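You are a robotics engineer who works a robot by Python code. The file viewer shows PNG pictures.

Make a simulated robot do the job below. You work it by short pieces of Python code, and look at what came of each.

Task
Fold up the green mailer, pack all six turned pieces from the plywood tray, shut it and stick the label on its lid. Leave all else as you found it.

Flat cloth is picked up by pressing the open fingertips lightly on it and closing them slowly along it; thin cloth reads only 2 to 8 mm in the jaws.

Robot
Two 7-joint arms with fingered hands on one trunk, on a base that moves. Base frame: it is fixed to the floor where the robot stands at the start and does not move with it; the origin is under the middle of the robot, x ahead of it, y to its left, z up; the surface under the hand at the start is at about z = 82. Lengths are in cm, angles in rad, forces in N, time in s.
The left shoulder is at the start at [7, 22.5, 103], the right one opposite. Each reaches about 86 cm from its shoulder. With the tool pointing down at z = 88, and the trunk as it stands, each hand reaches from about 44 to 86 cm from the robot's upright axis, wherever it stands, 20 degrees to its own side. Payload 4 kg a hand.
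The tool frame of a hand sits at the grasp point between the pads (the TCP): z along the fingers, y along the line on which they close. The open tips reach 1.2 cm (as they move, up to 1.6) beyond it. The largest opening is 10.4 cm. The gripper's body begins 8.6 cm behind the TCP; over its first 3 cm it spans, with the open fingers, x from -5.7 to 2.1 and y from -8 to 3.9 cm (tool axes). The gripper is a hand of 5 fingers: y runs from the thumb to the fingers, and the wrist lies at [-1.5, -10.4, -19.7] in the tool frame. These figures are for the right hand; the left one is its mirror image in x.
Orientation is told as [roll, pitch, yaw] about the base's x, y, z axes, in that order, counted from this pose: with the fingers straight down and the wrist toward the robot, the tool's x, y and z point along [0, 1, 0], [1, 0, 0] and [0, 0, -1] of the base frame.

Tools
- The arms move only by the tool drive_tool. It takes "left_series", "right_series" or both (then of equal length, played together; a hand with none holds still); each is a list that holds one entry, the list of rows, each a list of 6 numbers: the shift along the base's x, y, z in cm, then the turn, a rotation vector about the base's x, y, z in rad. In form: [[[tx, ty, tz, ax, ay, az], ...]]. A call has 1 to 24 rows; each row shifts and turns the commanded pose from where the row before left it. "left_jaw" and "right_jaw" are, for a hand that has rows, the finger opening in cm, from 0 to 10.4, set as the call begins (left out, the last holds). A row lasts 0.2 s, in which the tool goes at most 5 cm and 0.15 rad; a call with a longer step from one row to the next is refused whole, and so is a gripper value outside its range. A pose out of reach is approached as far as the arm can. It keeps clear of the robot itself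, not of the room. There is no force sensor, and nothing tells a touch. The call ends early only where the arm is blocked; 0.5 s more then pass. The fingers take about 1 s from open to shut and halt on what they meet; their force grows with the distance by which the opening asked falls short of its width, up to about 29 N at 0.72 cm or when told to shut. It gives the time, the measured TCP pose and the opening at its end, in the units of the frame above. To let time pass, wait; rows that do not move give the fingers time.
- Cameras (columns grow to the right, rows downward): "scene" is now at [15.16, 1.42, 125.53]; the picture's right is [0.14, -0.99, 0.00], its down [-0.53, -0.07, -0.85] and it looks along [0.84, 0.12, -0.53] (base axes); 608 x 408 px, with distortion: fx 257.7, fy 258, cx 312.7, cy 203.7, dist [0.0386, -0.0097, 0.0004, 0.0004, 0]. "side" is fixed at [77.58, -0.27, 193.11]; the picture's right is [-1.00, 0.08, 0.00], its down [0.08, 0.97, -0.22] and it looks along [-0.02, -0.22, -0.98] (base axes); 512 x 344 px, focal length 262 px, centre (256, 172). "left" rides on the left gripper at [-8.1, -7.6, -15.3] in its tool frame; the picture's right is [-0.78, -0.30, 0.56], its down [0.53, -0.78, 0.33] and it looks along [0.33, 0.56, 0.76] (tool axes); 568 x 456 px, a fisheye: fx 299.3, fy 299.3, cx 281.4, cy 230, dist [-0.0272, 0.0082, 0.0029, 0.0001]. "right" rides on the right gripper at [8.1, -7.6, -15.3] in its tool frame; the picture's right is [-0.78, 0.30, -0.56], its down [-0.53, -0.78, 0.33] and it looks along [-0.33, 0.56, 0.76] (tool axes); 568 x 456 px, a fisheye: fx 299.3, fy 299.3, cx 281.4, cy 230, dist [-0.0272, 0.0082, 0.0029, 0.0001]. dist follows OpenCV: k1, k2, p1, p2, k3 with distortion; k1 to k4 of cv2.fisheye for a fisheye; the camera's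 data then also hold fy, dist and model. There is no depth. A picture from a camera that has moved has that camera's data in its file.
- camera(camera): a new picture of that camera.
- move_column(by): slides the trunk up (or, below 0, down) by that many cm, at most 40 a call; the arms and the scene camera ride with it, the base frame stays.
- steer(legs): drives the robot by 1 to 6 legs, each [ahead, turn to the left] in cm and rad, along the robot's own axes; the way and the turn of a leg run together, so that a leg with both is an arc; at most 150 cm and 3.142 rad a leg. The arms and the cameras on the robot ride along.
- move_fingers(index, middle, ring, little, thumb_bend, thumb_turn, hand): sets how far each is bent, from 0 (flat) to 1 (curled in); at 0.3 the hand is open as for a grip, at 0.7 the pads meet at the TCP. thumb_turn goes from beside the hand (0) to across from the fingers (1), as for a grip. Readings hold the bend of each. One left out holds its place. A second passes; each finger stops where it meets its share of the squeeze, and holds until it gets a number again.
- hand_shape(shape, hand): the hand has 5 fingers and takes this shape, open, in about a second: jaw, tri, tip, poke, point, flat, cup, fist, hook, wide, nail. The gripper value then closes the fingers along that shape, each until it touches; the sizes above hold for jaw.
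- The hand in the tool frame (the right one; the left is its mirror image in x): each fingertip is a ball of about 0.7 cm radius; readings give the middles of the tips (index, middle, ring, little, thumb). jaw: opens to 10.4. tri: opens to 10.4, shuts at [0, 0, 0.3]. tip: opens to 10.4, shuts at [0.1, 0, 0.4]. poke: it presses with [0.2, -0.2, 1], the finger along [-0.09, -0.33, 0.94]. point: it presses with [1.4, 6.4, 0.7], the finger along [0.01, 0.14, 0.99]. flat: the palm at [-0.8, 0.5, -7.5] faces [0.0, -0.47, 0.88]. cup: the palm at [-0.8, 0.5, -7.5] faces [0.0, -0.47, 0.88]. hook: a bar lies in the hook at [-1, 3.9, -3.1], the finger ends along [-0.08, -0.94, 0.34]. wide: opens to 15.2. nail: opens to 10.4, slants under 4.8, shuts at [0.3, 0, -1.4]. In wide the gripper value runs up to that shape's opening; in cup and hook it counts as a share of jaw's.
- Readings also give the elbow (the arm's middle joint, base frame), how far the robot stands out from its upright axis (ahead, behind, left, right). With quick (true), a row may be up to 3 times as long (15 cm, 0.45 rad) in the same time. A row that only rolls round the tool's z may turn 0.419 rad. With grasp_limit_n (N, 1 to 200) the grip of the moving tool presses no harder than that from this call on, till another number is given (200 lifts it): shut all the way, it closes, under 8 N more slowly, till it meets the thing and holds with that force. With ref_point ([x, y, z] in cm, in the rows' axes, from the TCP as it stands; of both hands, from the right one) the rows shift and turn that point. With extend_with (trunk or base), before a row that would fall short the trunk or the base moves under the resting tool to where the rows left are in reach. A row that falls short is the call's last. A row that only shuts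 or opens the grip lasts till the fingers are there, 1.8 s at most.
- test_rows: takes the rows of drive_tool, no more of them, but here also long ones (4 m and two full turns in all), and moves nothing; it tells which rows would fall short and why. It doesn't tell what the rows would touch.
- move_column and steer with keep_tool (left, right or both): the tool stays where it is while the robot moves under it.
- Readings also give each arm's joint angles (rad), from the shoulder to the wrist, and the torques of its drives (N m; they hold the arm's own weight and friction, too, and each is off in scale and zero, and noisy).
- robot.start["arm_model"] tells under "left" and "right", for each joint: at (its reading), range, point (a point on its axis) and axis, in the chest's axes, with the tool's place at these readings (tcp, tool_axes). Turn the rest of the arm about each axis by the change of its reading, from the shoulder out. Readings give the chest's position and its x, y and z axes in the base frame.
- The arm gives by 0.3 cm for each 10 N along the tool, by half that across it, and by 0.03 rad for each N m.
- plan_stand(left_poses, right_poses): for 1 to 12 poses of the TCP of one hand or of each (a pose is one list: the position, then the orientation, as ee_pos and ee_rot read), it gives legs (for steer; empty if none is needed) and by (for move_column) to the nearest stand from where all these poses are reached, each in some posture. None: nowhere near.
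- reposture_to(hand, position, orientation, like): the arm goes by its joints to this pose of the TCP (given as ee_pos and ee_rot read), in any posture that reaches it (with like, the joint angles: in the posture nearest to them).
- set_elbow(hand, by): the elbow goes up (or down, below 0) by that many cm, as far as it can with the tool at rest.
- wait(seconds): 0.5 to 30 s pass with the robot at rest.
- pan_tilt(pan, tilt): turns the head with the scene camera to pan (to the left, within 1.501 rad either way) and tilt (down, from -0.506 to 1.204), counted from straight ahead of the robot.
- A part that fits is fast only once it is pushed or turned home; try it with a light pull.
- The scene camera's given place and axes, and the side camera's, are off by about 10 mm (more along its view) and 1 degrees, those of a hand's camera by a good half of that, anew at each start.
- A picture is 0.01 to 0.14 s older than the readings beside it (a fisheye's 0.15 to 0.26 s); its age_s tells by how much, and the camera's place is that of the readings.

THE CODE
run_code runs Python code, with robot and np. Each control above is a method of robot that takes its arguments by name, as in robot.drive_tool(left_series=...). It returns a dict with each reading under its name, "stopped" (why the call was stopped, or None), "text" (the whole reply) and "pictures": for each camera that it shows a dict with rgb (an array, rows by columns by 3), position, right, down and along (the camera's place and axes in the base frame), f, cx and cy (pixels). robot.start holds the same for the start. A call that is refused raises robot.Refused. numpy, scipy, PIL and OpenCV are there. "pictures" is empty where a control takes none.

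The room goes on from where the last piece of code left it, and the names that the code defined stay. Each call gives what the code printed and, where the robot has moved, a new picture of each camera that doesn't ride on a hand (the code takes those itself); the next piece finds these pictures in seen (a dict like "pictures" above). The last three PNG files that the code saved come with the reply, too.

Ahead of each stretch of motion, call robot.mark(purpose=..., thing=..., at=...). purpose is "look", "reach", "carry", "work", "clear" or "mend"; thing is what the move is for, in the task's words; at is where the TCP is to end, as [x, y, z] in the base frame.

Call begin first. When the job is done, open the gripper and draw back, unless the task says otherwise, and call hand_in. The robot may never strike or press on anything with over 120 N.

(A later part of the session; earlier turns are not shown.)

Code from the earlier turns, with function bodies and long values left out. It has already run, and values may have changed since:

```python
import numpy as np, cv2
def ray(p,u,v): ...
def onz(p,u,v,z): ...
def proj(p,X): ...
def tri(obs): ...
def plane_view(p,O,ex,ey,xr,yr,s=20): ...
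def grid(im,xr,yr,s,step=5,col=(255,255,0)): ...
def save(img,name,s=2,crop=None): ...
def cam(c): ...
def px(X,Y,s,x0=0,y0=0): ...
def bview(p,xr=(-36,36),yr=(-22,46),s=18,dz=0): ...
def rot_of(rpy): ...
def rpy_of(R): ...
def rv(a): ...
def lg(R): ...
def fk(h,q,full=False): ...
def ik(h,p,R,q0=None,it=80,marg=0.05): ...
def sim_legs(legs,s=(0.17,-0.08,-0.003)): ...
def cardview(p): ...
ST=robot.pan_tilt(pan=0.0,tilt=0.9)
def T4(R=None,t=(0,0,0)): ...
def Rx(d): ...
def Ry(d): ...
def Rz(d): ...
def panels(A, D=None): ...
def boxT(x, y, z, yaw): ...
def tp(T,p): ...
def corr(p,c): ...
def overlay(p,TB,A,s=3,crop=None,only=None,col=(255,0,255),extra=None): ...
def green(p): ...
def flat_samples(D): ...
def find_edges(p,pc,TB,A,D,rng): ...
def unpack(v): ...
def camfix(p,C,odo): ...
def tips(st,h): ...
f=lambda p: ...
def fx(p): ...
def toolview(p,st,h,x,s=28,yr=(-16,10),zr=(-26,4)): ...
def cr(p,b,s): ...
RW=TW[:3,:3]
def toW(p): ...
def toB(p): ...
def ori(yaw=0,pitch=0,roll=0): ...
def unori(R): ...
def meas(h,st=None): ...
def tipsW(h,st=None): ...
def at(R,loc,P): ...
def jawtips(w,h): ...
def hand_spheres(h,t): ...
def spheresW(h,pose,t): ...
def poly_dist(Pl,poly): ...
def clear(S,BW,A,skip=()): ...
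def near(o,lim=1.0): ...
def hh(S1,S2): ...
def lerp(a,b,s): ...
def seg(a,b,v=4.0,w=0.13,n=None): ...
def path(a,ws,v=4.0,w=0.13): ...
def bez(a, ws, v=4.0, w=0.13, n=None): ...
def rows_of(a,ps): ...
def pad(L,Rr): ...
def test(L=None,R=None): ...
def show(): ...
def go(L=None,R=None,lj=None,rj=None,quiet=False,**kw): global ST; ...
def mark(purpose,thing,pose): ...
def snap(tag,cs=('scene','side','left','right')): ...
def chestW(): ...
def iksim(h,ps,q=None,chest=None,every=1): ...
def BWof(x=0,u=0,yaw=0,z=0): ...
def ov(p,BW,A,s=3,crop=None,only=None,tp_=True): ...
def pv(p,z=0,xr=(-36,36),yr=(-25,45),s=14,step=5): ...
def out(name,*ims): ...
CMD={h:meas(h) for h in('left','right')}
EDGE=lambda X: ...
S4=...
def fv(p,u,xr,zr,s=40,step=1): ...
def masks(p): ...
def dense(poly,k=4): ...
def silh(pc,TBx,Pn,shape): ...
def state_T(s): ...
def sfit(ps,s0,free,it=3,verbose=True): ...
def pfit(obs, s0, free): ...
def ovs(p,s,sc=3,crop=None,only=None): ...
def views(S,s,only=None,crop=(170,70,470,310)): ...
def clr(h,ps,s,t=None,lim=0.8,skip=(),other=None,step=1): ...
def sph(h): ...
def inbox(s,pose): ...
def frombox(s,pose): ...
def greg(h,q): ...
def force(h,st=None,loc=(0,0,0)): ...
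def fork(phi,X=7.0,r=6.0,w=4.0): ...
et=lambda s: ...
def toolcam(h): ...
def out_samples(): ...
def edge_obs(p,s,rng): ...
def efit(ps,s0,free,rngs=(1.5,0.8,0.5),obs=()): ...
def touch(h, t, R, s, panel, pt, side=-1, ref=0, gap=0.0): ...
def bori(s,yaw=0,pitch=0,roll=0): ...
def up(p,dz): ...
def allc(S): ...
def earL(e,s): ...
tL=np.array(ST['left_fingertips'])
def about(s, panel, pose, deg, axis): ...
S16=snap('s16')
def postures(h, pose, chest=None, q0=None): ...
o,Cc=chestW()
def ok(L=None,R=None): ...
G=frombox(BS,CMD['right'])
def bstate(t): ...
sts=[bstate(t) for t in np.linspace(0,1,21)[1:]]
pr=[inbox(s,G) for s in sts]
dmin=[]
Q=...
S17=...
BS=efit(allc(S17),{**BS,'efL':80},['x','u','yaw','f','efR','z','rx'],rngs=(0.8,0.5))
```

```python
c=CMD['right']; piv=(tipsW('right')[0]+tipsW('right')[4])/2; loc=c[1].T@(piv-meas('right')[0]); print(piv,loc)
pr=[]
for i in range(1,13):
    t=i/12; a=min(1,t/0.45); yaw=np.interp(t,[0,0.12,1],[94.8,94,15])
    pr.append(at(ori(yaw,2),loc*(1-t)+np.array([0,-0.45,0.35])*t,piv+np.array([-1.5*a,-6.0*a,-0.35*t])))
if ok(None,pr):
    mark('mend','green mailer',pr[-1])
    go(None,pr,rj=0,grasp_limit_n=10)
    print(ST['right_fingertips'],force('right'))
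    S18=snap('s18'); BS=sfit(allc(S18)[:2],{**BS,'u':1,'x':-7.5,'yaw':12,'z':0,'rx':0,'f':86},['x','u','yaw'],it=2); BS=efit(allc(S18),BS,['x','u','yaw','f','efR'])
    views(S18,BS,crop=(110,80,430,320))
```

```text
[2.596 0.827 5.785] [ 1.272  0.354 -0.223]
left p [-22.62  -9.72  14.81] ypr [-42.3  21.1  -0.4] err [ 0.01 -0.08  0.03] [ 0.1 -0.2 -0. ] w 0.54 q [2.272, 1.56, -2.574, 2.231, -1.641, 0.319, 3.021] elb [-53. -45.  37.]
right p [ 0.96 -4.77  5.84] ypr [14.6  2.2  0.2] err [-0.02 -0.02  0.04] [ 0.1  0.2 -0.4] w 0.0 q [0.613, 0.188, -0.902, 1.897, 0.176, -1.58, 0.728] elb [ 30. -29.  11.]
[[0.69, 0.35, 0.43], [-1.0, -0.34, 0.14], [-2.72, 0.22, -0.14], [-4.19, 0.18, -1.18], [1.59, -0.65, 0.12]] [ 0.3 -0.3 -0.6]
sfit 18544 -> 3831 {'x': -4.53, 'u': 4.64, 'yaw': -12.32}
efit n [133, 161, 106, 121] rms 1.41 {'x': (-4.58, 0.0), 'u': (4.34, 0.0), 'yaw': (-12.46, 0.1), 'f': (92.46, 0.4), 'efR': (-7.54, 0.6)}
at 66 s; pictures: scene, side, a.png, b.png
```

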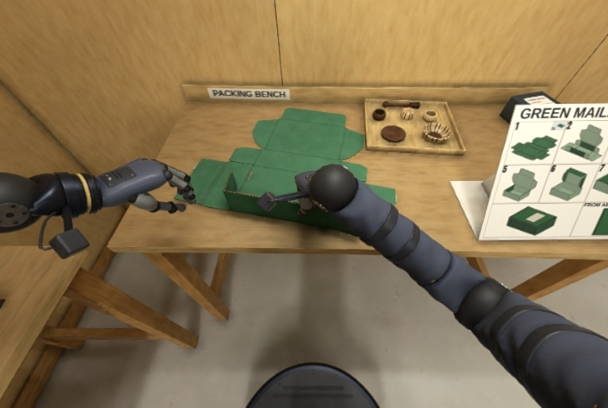

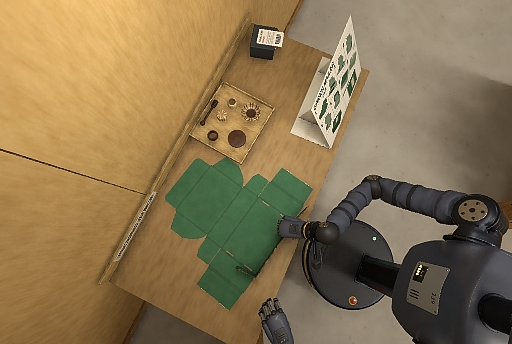

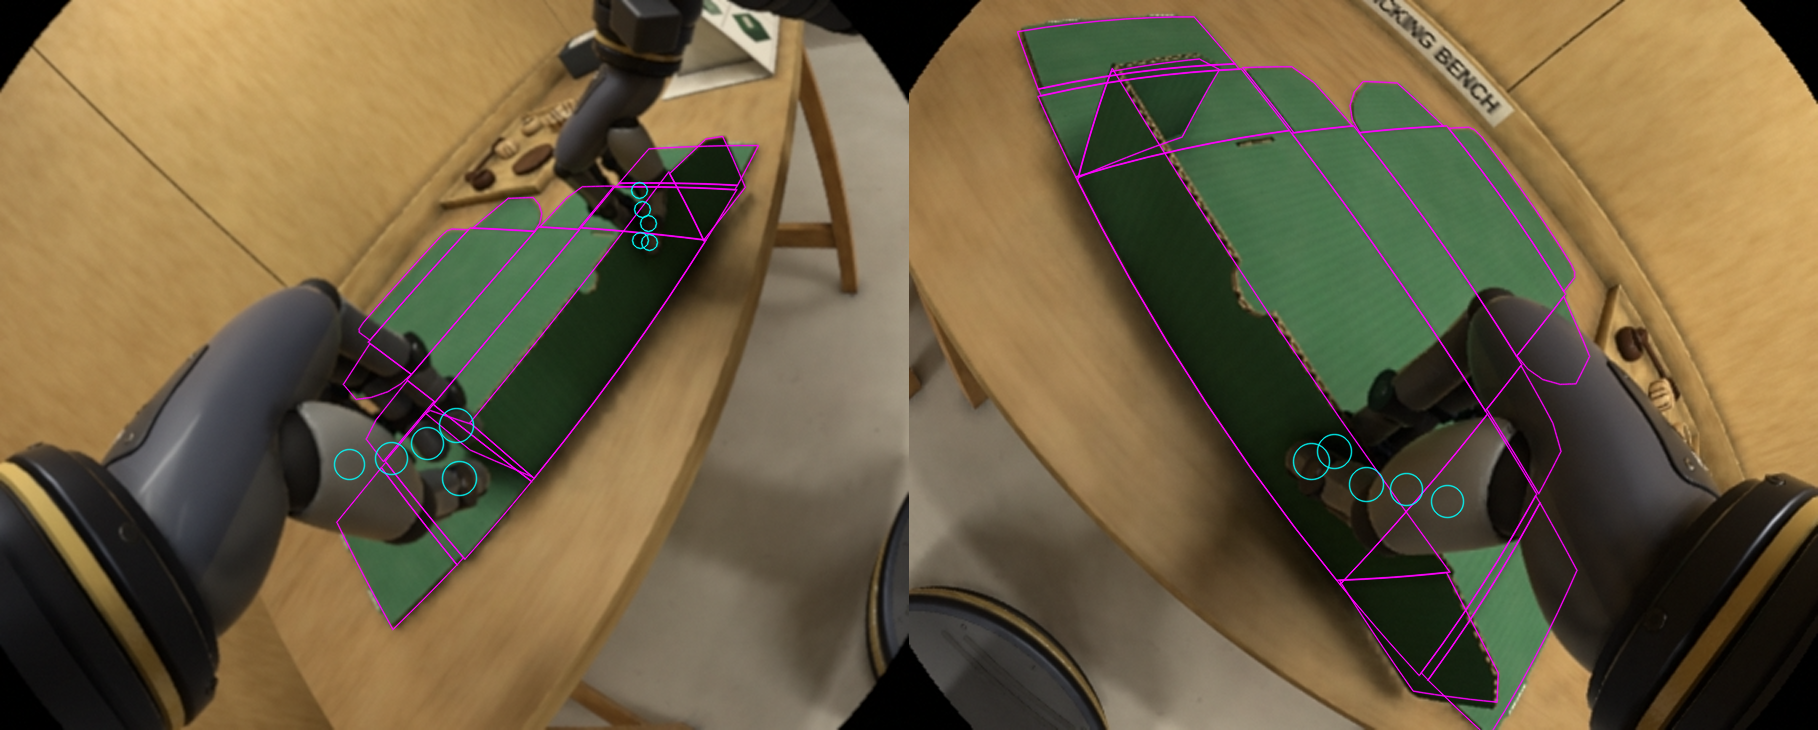

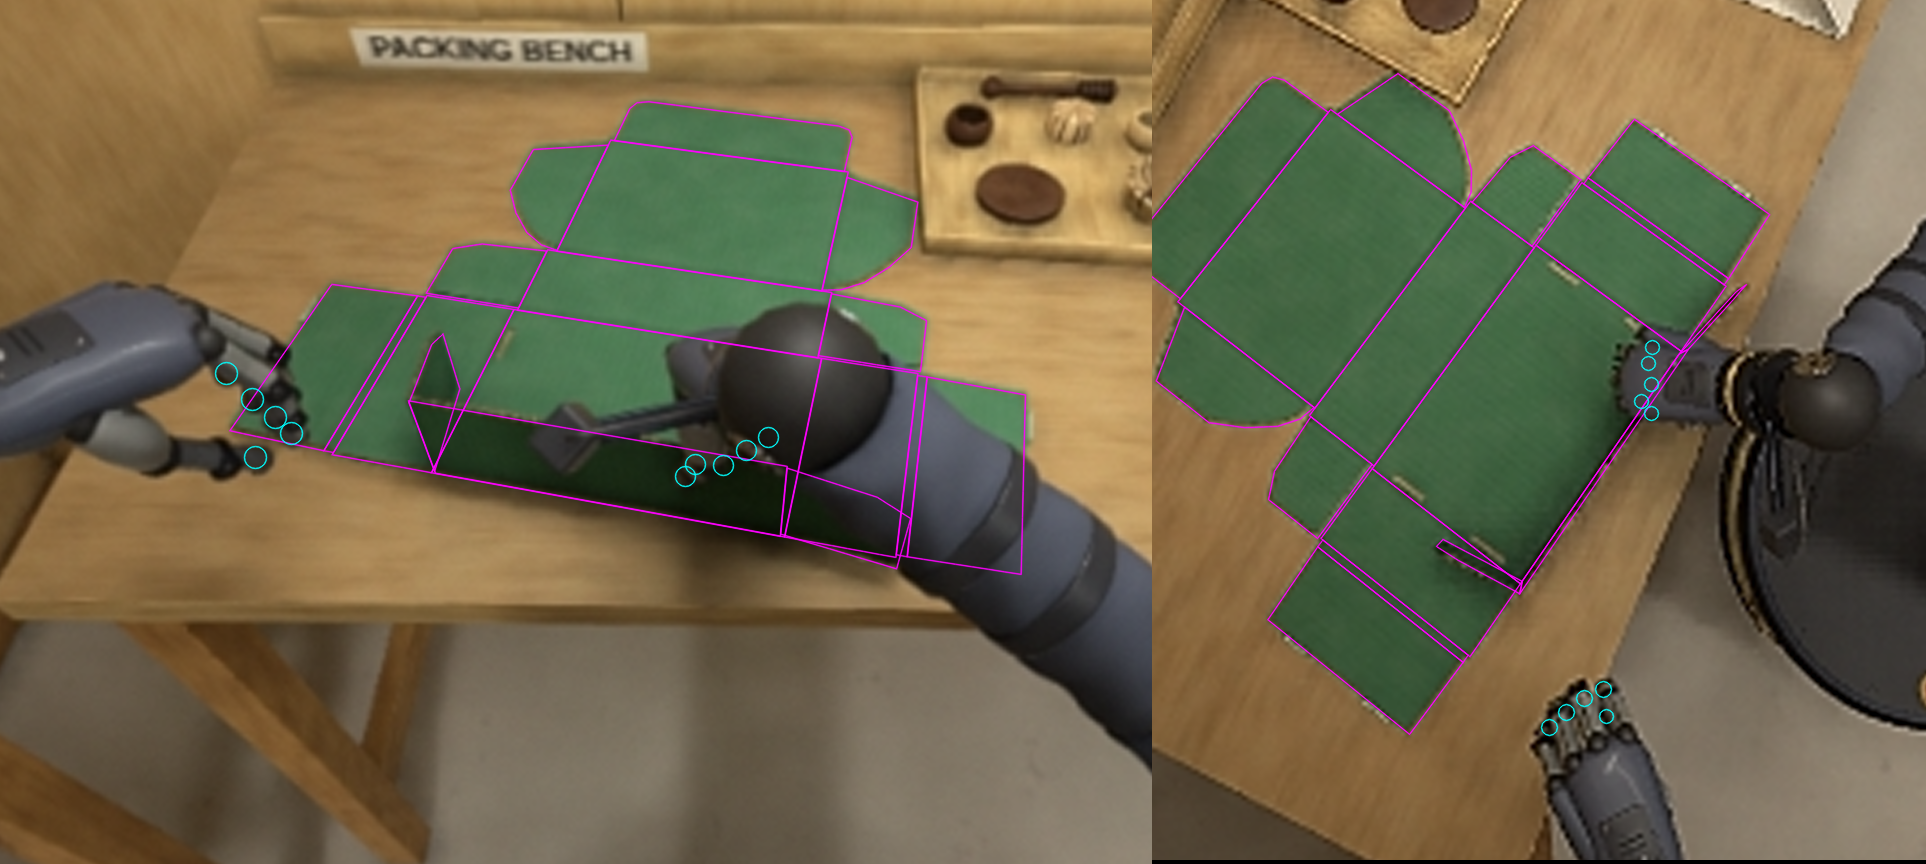

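```python
def repost(h,pose,like):
    global ST
    ST=robot.reposture_to(hand=h,position=[float(x) for x in toB(pose[0])],orientation=[float(x) for x in rpy_of(RW@pose[1])],like=[float(x) for x in like])
    CMD[h]=pose; print(ST['stopped']); show()
LA=(np.array([-21,0,16.]),ori(-70,5))
qa,e1,e2,pts=ik('left',Cc.T@(LA[0]-o),Cc.T@LA[1],S4['left']['st']['left_joint angles']); print(qa,e1,e2,pts[3]@Cc.T+o)
mark('mend','green mailer',LA)
repost('left',LA,qa)
G=(np.array([6.5,-8.8,5.1]),ori(0,2))
s={**BS,'f':86}
def lpush(s,ry): return touch('left',tL,bori(s,ry,8),s,'f',(-8.0,-4.2),side=1)
L0=lpush(s,-65); L0=(L0[0]+state_T(s)[:3,:3]@np.array([0,1.0,0]),L0[1])
pa=bez(LA,[up(L0,9),L0],v=3)
clr('left',pa,s,lim=1.5,other=spheresW('right',inbox(s,G),jawtips(3,'right')))
def bstate(t):
    f=lambda xs,ys:float(np.interp(t,xs,ys))
    return {**s,'x':f([0,.2,.45,1],[BS['x'],-7,-7.5,-6]),'u':f([0,.2,.45,1],[BS['u'],0.8,-1.5,-4.2]),'yaw':f([0,1],[BS['yaw'],89])}
ts=np.linspace(0,1,22)[1:]; sts=[bstate(t) for t in ts]; pr=[inbox(q,G) for q in sts]; pl=[lpush(q,-65-40*t) for q,t in zip(sts,ts)]
dmin=[]
for q in sts:
    Q=np.vstack([tp(state_T(q)@T,dense(poly,6)) for T,poly in panels(q).values()])
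    dmin.append(np.hypot(np.maximum(19.8-Q[:,0],0),np.maximum(22.3-Q[:,1],0)).min())
print(np.round(dmin,1)); print([hh(spheresW('left',a,tL),spheresW('right',b,jawtips(0,'right')))[0] for a,b in zip(pl,pr)][::3])
clr('left',pl,sts,lim=1.0,step=5)
iksim('left',pa+pl,every=5); print(ok(pa+pl,[inbox(s,G)]+pr))
```

```text
[ 0.878  0.881 -0.63   1.617  1.628 -1.375 -0.715] 2.1874915259150497e-05 6.876608100695314e-07 [-44.419 -29.765  24.651]
None
left p [-21.09  -0.04  16.02] ypr [-70.    5.2  -0.1] err [-0.09 -0.04  0.02] [-0.  -0.2 -0. ] w 0.54 q [0.867, 0.878, -0.618, 1.621, 1.625, -1.375, -0.714] elb [-45. -30.  25.]
right p [ 0.94 -4.74  5.87] ypr [14.8  2.3  0.1] err [-0.04  0.02  0.07] [ 0.3  0.2 -0.2] w 0.0 q [0.62, 0.192, -0.908, 1.897, 0.182, -1.578, 0.731] elb [ 30. -28.  12.]
  left 3 [-14.9   1.1   7.4] {'efL': (0.9, 14)} (8.1, 22, 22)
  left 4 [-14.7   1.2   4.6] {'efL': (-0.4, 14), 'f': (0.9, 14)} (8.0, 22, 22)
[ 2.3  5.3  7.7  8.8  8.   6.4  5.5  5.6  6.5  7.1  7.3  7.3  7.1  6.6  6.4  7.2  8.7 10.6 12.7 14.9 16.4]
[8.4, 9.6, 10.1, 9.8, 9.6, 9.6, 9.4]
  left 0 [-15.2  -1.6   4.6] {'efL': (-0.6, 14), 'f': (-0.0, 14)} 
  left 5 [-14.   -9.3   4.6] {'efL': (-0.7, 14), 'f': (-0.0, 14)} 
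  left 10 [ -9.3 -13.5   4.5] {'efL': (-0.7, 14), 'f': (-0.0, 14)} 
  left 15 [ -3.9 -14.3   4.5] {'efL': (-0.6, 14), 'f': (-0.0, 10)} 
  left 20 [  0.8 -13.2   4.5] {'efL': (-0.4, 14), 'f': (-0.0, 10)} 
0 [ 0.87  0.82 -0.64  1.59  1.61 -1.36 -0.75] 0.0 0.0 elbow [-43. -29.  24.]
5 [ 0.67  0.77 -0.69  1.6   1.54 -1.17 -0.86] 0.0 0.0 elbow [-42. -31.  19.]
10 [ 0.42  0.96 -0.66  2.04  1.26 -0.94 -0.35] 0.0 0.0 elbow [-46. -38.  20.]
15 [ 0.29  0.86 -0.67  2.29  0.72 -1.04  0.22] 0.0 0.0 elbow [-44. -40.  16.]
20 [ 0.26  0.57 -0.77  2.34  0.27 -1.34  0.51] 0.0 0.0 elbow [-37. -39.  10.]
25 [ 0.28  0.3  -0.88  2.25 -0.07 -1.57  0.69] 0.0 0.0 elbow [-28. -38.   7.]
True
at 71 s; pictures: scene, side
```

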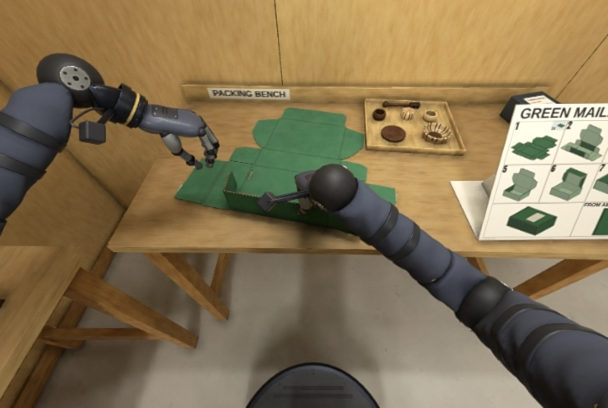

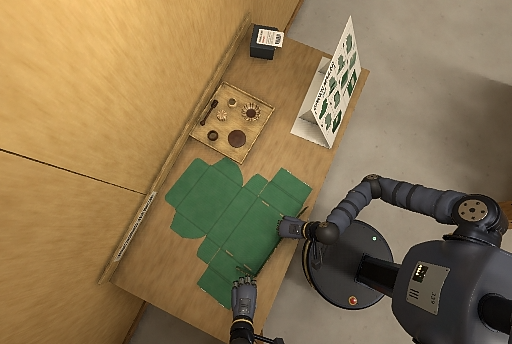

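```python
def lpush(s,ry): return touch('left',tL,bori(s,ry,-2),s,'f',(-7.0,-4.6),side=1)
L0=lpush(s,-75); L0=(L0[0]+state_T(s)[:3,:3]@np.array([0,1.2,0]),L0[1])
pa=bez(CMD['left'],[up(L0,10),L0],v=3)
clr('left',pa,s,lim=1.5,other=spheresW('right',inbox(s,G),jawtips(3,'right')))
pl=[lpush(q,-75-28*t) for q,t in zip(sts,ts)]
clr('left',pl,sts,lim=1.0,step=5); print([hh(spheresW('left',a,tL),spheresW('right',b,jawtips(0,'right')))[0] for a,b in zip(pl,pr)][::3])
R1=inbox(s,G)
if ok(pa+pl,[R1]+pr):
    mark('reach','green mailer, front wall',L0)
    go(pa,[CMD['right']]*2+seg(CMD['right'],R1,n=len(pa)-2),rj=2.6,quiet=True)
    go(None,[R1],rj=0,grasp_limit_n=15); print(ST['right_fingertips'])
    mark('carry','green mailer',pr[-1])
    go(pl[:7],pr[:7])
    S19=snap('s19'); BS=sfit(allc(S19)[:2],sts[6],['x','u','yaw'],it=2); BS=efit(allc(S19),BS,['x','u','yaw','f','efR'])
    print({k:sts[6][k] for k in('x','u','yaw')},ST['right_fingertips'])
    views(S19,BS,crop=(110,80,430,320))
```

```text
left 4 [-13.9  -0.1   5.1] {'f': (1.1, 14), 'efL': (1.4, 14)} (6.2, 22, 22)
  left 0 [-14.2  -2.9   5.1] {'f': (-0.0, 14)} 
  left 5 [-12.7  -9.8   5.1] {'f': (-0.0, 0)} 
  left 10 [ -8.5 -12.8   5.1] {'f': (0.0, 10)} 
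  left 15 [ -3.5 -13.3   5.1] {'f': (-0.0, 10)} 
  left 20 [  0.8 -12.2   5.1] {'f': (0.0, 10)} 
[6.4, 7.1, 7.6, 7.5, 7.4, 7.3, 7.2]
Traceback (most recent call last):
  File "code41", line 11, in <module>
    go(pa,[CMD['right']]*2+seg(CMD['right'],R1,n=len(pa)-2),rj=2.6,quiet=True)
    ~~^^^^^^^^^^^^^^^^^^^^^^^^^^^^^^^^^^^^^^^^^^^^^^^^^^^^^^^^^^^^^^^^^^^^^^^^
Refused: row 3 steps farther than a row can; nothing moved
at 71 s; pictures: scene, side
```

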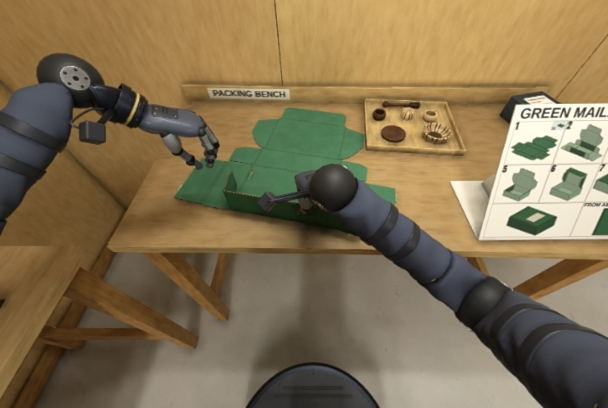

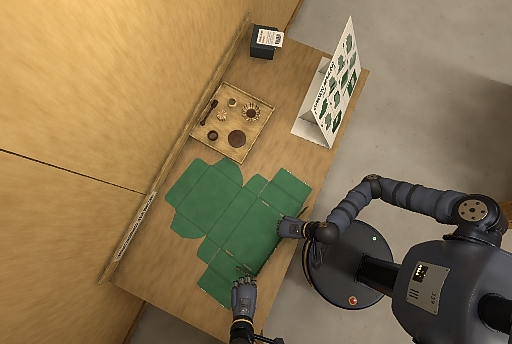

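```python
_go0=go
def split(L,R):
    (L,R),n=pad(L,R); prev=dict(CMD); O={'left':[],'right':[]}
    for i in range(n):
        k=1
        for h,ps in(('left',L),('right',R)):
            if ps: k=max(k,int(np.ceil(max(np.linalg.norm(ps[i][0]-prev[h][0])/4.9,np.linalg.norm(lg(ps[i][1]@prev[h][1].T))/0.147))))
        for h,ps in(('left',L),('right',R)):
            if ps: O[h]+=seg(prev[h],ps[i],n=k); prev[h]=ps[i]
    return O['left'] or None,O['right'] or None
def go(L=None,R=None,**kw):
    L,R=split(L,R)
    if not ok(L,R): raise RuntimeError('out of reach; nothing moved')
    return _go0(L,R,**kw)
mark('reach','green mailer, front wall',L0)
go(pa,[CMD['right']]*2+seg(CMD['right'],R1,n=len(pa)-2),rj=2.6,quiet=True)
go(None,[R1],rj=0,grasp_limit_n=15); print(ST['right_fingertips'])
mark('carry','green mailer',pr[-1])
go(pl[:7],pr[:7])
S19=snap('s19'); BS=sfit(allc(S19)[:2],sts[6],['x','u','yaw'],it=2); BS=efit(allc(S19),BS,['x','u','yaw','f','efR'])
print({k:sts[6][k] for k in('x','u','yaw')},ST['right_fingertips'])
views(S19,BS,crop=(110,80,430,320))
```

```text
left p [-13.96  -0.13   5.11] ypr [-87.3  -1.8   0.1] err [-0.06 -0.05 -0.  ] [ 0.1 -0.2  0.2] w 0.54 q [0.857, 0.642, -0.805, 1.456, 1.482, -1.396, -0.972] elb [-38. -26.  21.]
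right p [-0.14 -5.55  5.02] ypr [-12.6   2.2   0.3] err [-0.01  0.11 -0.08] [ 0.3  0.2 -0.1] w 0.12 q [0.576, 0.007, -0.948, 1.799, -0.157, -1.84, 1.08] elb [ 24. -29.  11.]
[[0.6, 0.37, 0.28], [-1.18, 0.47, 0.29], [-2.84, 0.47, 0.09], [-4.31, 0.31, -1.22], [0.04, -0.95, 0.3]]
left p [-11.98 -10.72   5.08] ypr [-62.9  -2.   -0.1] err [-0.02 -0.1  -0.  ] [-0.1 -0.   0.1] w 0.49 q [0.574, 0.86, -0.763, 2.061, 1.154, -1.19, -0.216] elb [-44. -34.  19.]
right p [ 2.06 -6.19  5.22] ypr [21.3  2.2  0.1] err [0.06 0.06 0.12] [ 0.2  0.1 -0. ] w 0.1 q [0.586, 0.267, -0.902, 1.963, 0.257, -1.517, 0.644] elb [ 32. -30.  11.]
sfit 4001 -> 3636 {'x': -7.39, 'u': 0.03, 'yaw': 21.26}
efit n [121, 122, 42, 62] rms 1.26 {'x': (-7.34, 0.0), 'u': (0.07, 0.0), 'yaw': (21.54, 0.1), 'f': (79.67, 0.7), 'efR': (-9.4, 0.5)}
{'x': -7.266666666666667, 'u': -0.4266666666666663, 'yaw': 21.36094714551757} [[0.5, 0.42, 0.27], [-1.18, 0.47, 0.29], [-2.69, 0.46, -0.04], [-4.17, 0.29, -1.26], [-0.01, -0.9, 0.16]]
at 77 s; pictures: scene, side, a.png, b.png
```

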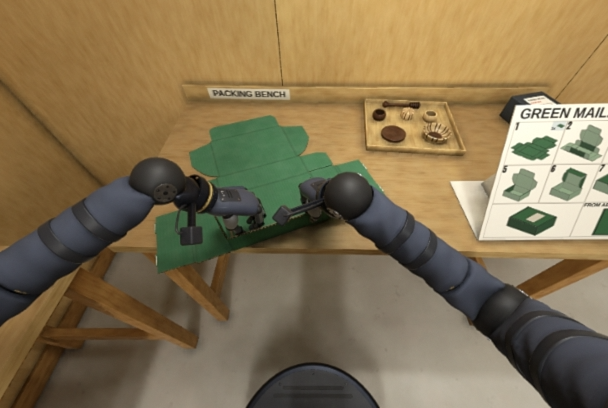

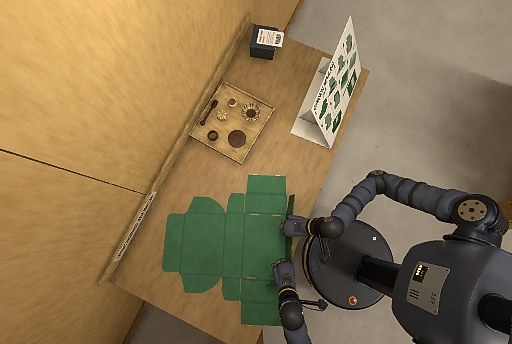

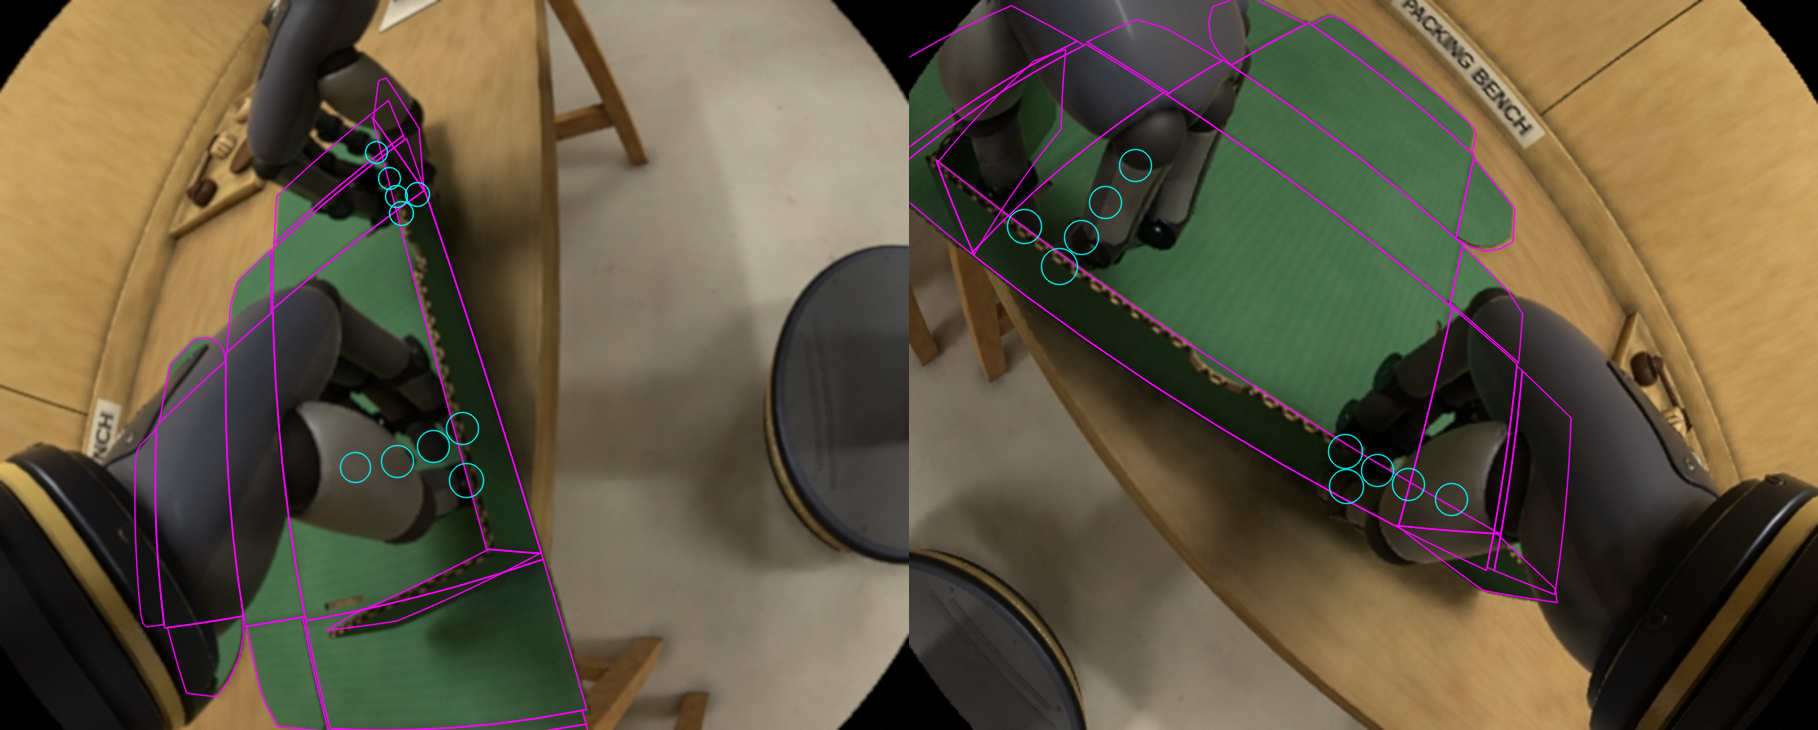

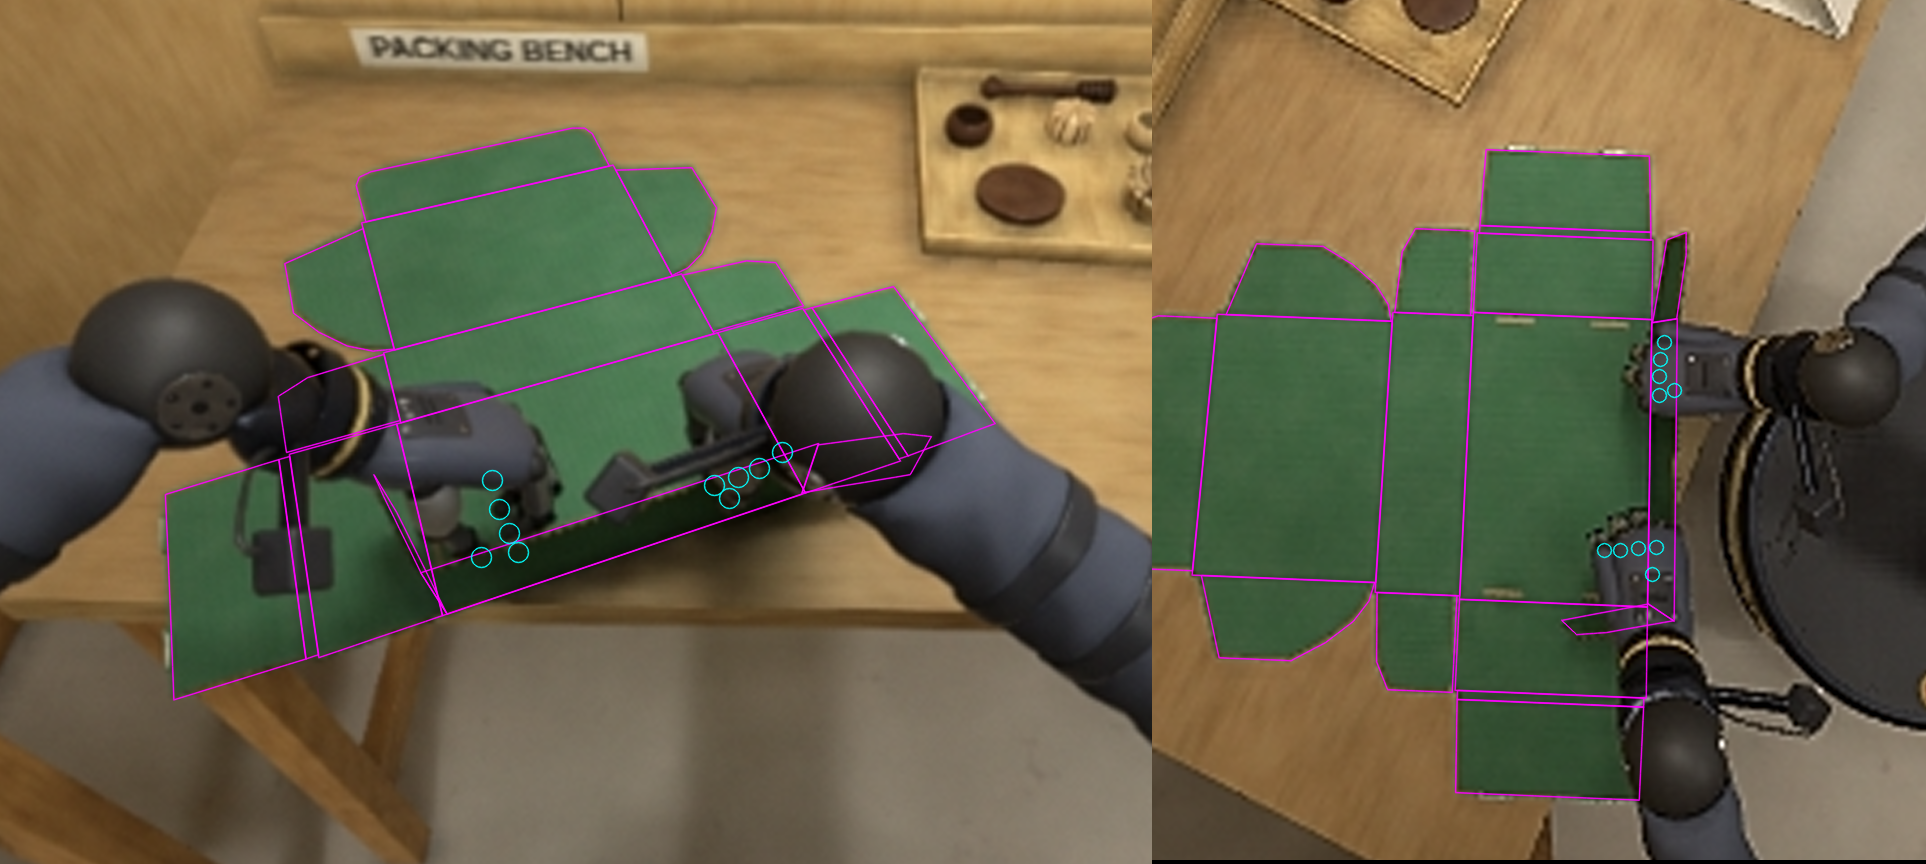

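```python
go(pl[7:],pr[7:])
S20=snap('s20'); BS=efit(allc(S20),{**sts[-1],'f':84},['x','u','yaw','f','efR'],rngs=(2,1,0.5))
views(S20,BS,crop=(110,80,430,320))
```

```text
left p [  0.88 -12.17   5.17] ypr [-14.   -2.1  -0.3] err [0.1  0.03 0.05] [-0.1 -0.3 -0. ] w 0.44 q [0.539, 0.332, -0.958, 2.155, 0.215, -1.726, 0.855] elb [-29. -31.  11.]
right p [2.98 2.11 5.11] ypr [89.   2.1  0.1] err [ 0.07 -0.04  0.01] [-0.1  0.1  0. ] w 0.0 q [0.946, 0.253, -0.873, 1.232, 1.344, -1.33, -0.895] elb [ 32. -21.  20.]
efit n [92, 74, 18, 56] rms 1.03 {'x': (-6.64, 0.0), 'u': (-3.89, 0.0), 'yaw': (87.72, 0.1), 'f': (79.6, 0.4), 'efR': (-10.09, 0.5)}
at 80 s; pictures: scene, side, a.png, b.png
```

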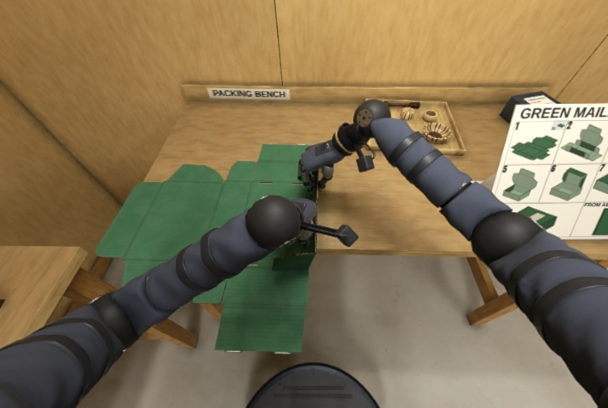

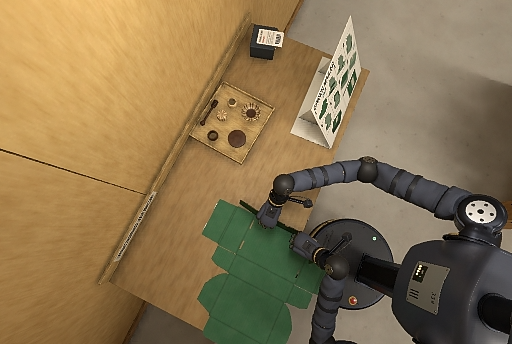

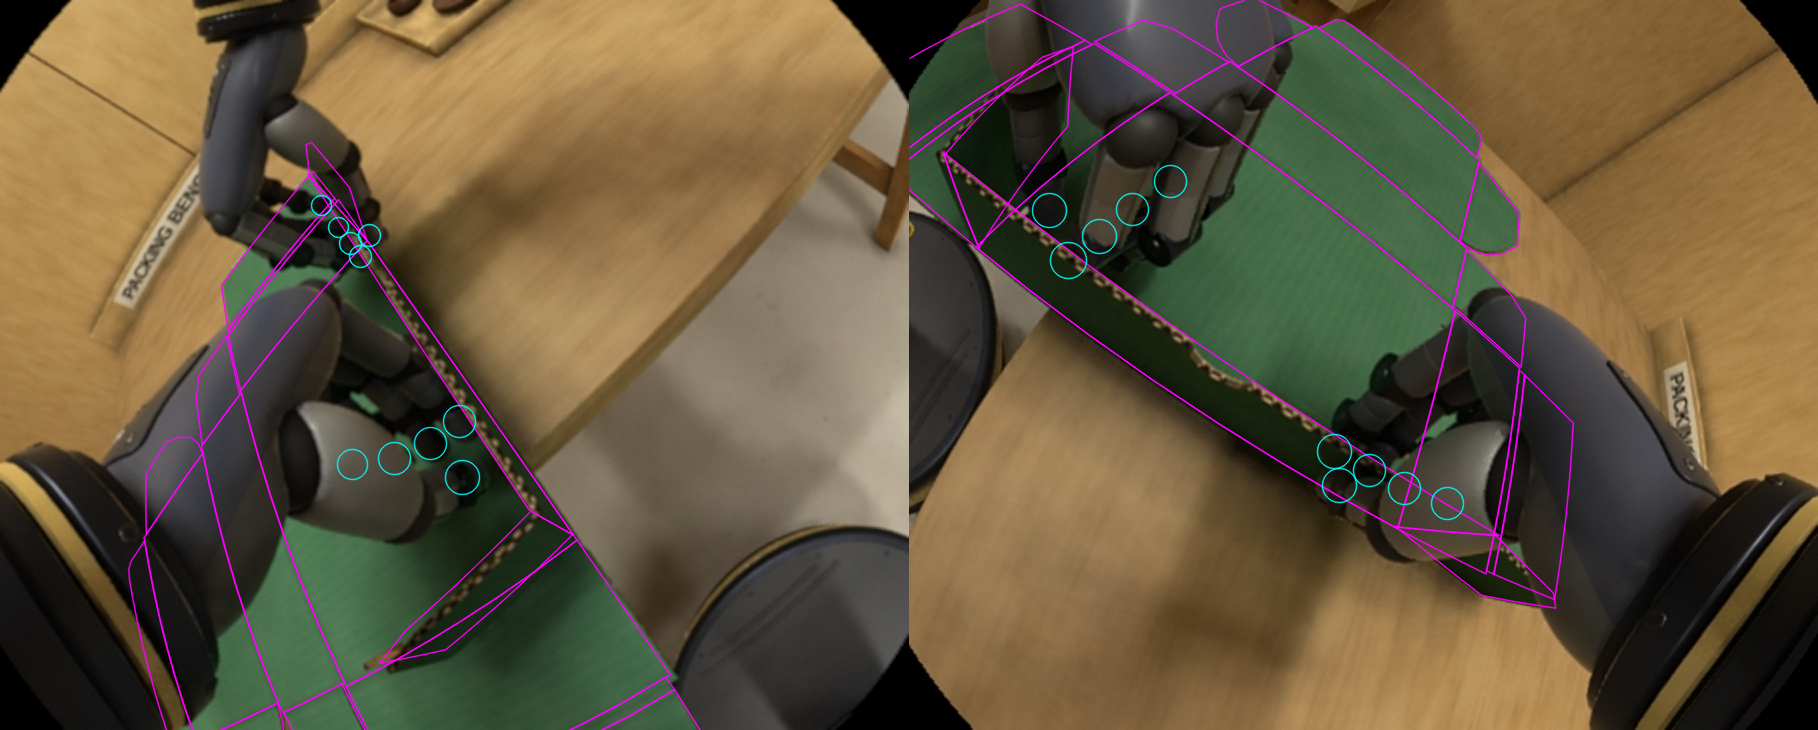

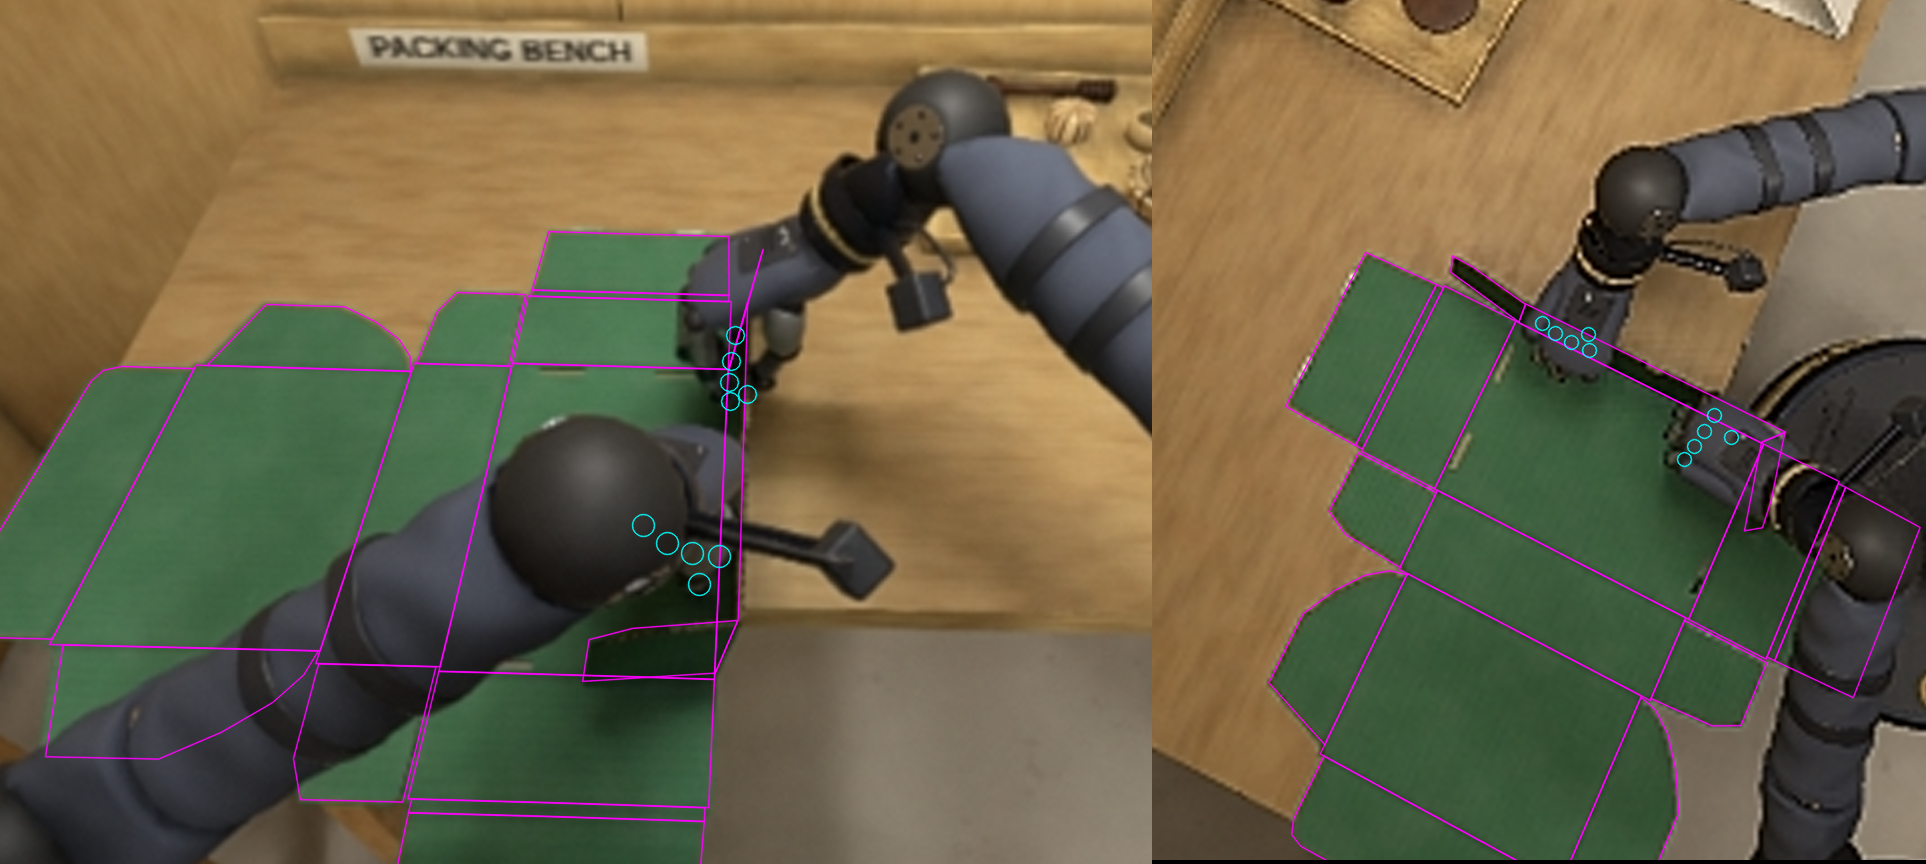

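```python
s={**BS,'f':79,'efL':82}
RH=inbox(s,(np.array([2.0,-9.0,1.1]),ori(0,0)))
t95=jawtips(9.5,'right'); print(near(clear(spheresW('right',RH,t95),state_T(s),s),2.5))
LW=(np.array([-16,-16,15.]),ori(-25,8))
c=CMD['left']; pa=bez(c,[(c[0]+[-1.5,0,9],c[1]),LW],v=3.5)
clr('left',pa,s,lim=1.0)
prr=[CMD['right']]*3+seg(CMD['right'],up(RH,1.0),v=2.2)
clr('right',prr[3:],s,t95,lim=1.0); iksim('left',pa,every=9)
mark('clear','green mailer',LW)
go(pa,prr,rj=9.5)
ST=robot.hand_shape(shape='flat',hand='left'); tF=np.array(ST['left_fingertips']); print(tF,ST['left_bend'],ST['right_fingertips'])
S21=snap('s21'); BS=efit(allc(S21),s,['x','u','yaw','f','efR','efL'],rngs=(1,0.5))
views(S21,BS,crop=(110,80,430,320))
```

```text
{'base': (-0.0, 1), 'table': (0.3, 1), 'f': (0.9, 14)}
  right 2 [ 2.4 -2.2  2.1] {'base': (1.0, 1)} 
0 [ 0.58  0.34 -0.92  2.21  0.27 -1.8   0.84] 0.0 0.0 elbow [-29. -29.  12.]
4 [ 0.5   0.67 -0.61  2.5   0.58 -1.71  0.71] 0.2 0.0 elbow [-39. -33.  15.]
5 [ 0.45  0.83 -0.51  2.5   0.71 -1.55  0.66] 1.3 0.03 elbow [-44. -36.  18.]
6 [ 0.34  1.04 -0.4   2.5   0.84 -1.31  0.6 ] 1.9 0.04 elbow [-48. -40.  22.]
left 7 left hand would fall short: row 6, 7 (row 6: joint 4 at its end (1 is at the shoulder); short by 3.0 cm and 0.052 rad; the last pose is in reach with the trunk moved by 10.0 cm; with extend_with the robot looks for a place from which the rows are in reach)
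left fingertips at the last pose, as now bent (base frame): [[63.6, 20.4, 96.9], [64.9, 21.5, 96.9], [66.2, 22.5, 97.3], [67.4, 23.4, 98.5], [62.8, 22.5, 96.7]]
Traceback (most recent call last):
  File "code44", line 11, in <module>
    go(pa,prr,rj=9.5)
    ~~^^^^^^^^^^^^^^^
  File "code42", line 14, in go
    if not ok(L,R): raise RuntimeError('out of reach; nothing moved')
                    ^^^^^^^^^^^^^^^^^^^^^^^^^^^^^^^^^^^^^^^^^^^^^^^^^
RuntimeError: out of reach; nothing moved
at 80 s; pictures: scene, side
```

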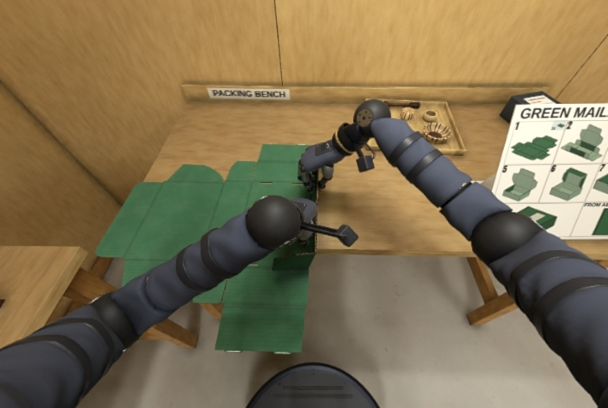

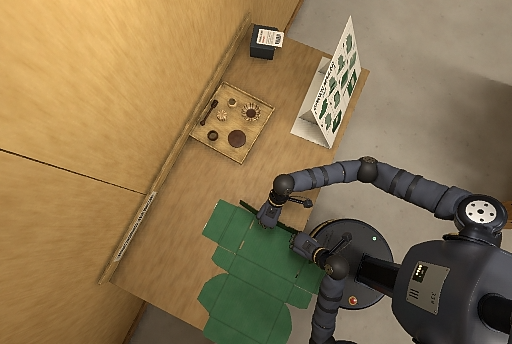

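```python
LW=(np.array([-8,-9,13.]),ori(-28,5))
pa=bez(c,[(c[0]+[-1.5,0,8],c[1]),LW],v=3.5)
clr('left',pa,s,lim=1.0,other=sph('right'))
prr=[CMD['right']]*3+seg(CMD['right'],up(RH,1.2),v=2.2)
print(hh(spheresW('left',LW,tL),spheresW('right',up(RH,1.2),t95)))
mark('clear','green mailer',LW)
go(pa,prr,rj=9.5)
robot.mark(purpose='reach',thing='green mailer, back wall',at=[float(x) for x in toB([-21.4,-22,13])])
ST=robot.steer(legs=[[-8,0.33]],keep_tool='right'); print(ST['stopped'],ST['robot x, y, heading']); CMD['left']=meas('left'); show()
ST=robot.hand_shape(shape='flat',hand='left'); tF=np.array(ST['left_fingertips']); print(tF,ST['left_bend'],ST['right_fingertips'])
S21=snap('s21'); BS=efit(allc(S21),s,['x','u','yaw','f','efR','efL'],rngs=(1,0.5))
views(S21,BS,crop=(200,60,520,300))
```

```text
(6.4, 10, 20)
left p [-7.94 -8.89 12.9 ] ypr [-28.1   5.    0. ] err [ 0.06  0.11 -0.1 ] [-0.   0.  -0.1] w 0.44 q [0.572, 0.63, -0.648, 2.297, 0.625, -1.536, 0.534] elb [-38. -32.  16.]
right p [ 2.5  -2.31  2.47] ypr [87.6 -0.1 -0.3] err [ 0.06 -0.06  0.17] [ 0.3 -0.1 -0.1] w 9.58 q [0.843, 0.311, -0.916, 1.429, 1.251, -1.292, -0.756] elb [ 34. -24.  17.]
None [13.29, 26.36, -0.168]
left p [-21.22 -22.67  12.84] ypr [-8.9  5.  -0.2] err [0. 0. 0.] [0. 0. 0.] w 0.44 q [0.572, 0.628, -0.648, 2.295, 0.623, -1.538, 0.534] elb [-43. -54.  15.]
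right p [ 2.41 -2.27  2.36] ypr [87.7  0.1 -0.1] err [-0.02 -0.03  0.06] [ 0.1  0.1 -0.1] w 9.58 q [0.777, 0.625, -0.737, 1.405, 1.354, -1.237, -0.792] elb [ 33. -24.  19.]
[[-1.03  9.13 -2.01]
 [ 1.06 10.31 -1.57]
 [ 3.2   9.25 -1.95]
 [ 5.46  6.85 -3.02]
 [-4.4   5.53 -4.66]] [0.04, 0.02, 0.04, 0.11, 0.32, 0.05] [[0.59, 5.46, 0.37], [-1.17, 5.36, 0.4], [-2.79, 5.48, 0.03], [-4.22, 5.41, -1.69], [0.02, -5.6, 0.22]]
efit n [105, 78, 85, 67] rms 0.98 {'x': (-7.0, 0.0), 'u': (-3.95, 0.0), 'yaw': (87.68, 0.0), 'f': (80.31, 0.3), 'efR': (-10.27, 1.7), 'efL': (73.64, 15.7)}
at 86 s; pictures: scene, side, a.png, b.png
```

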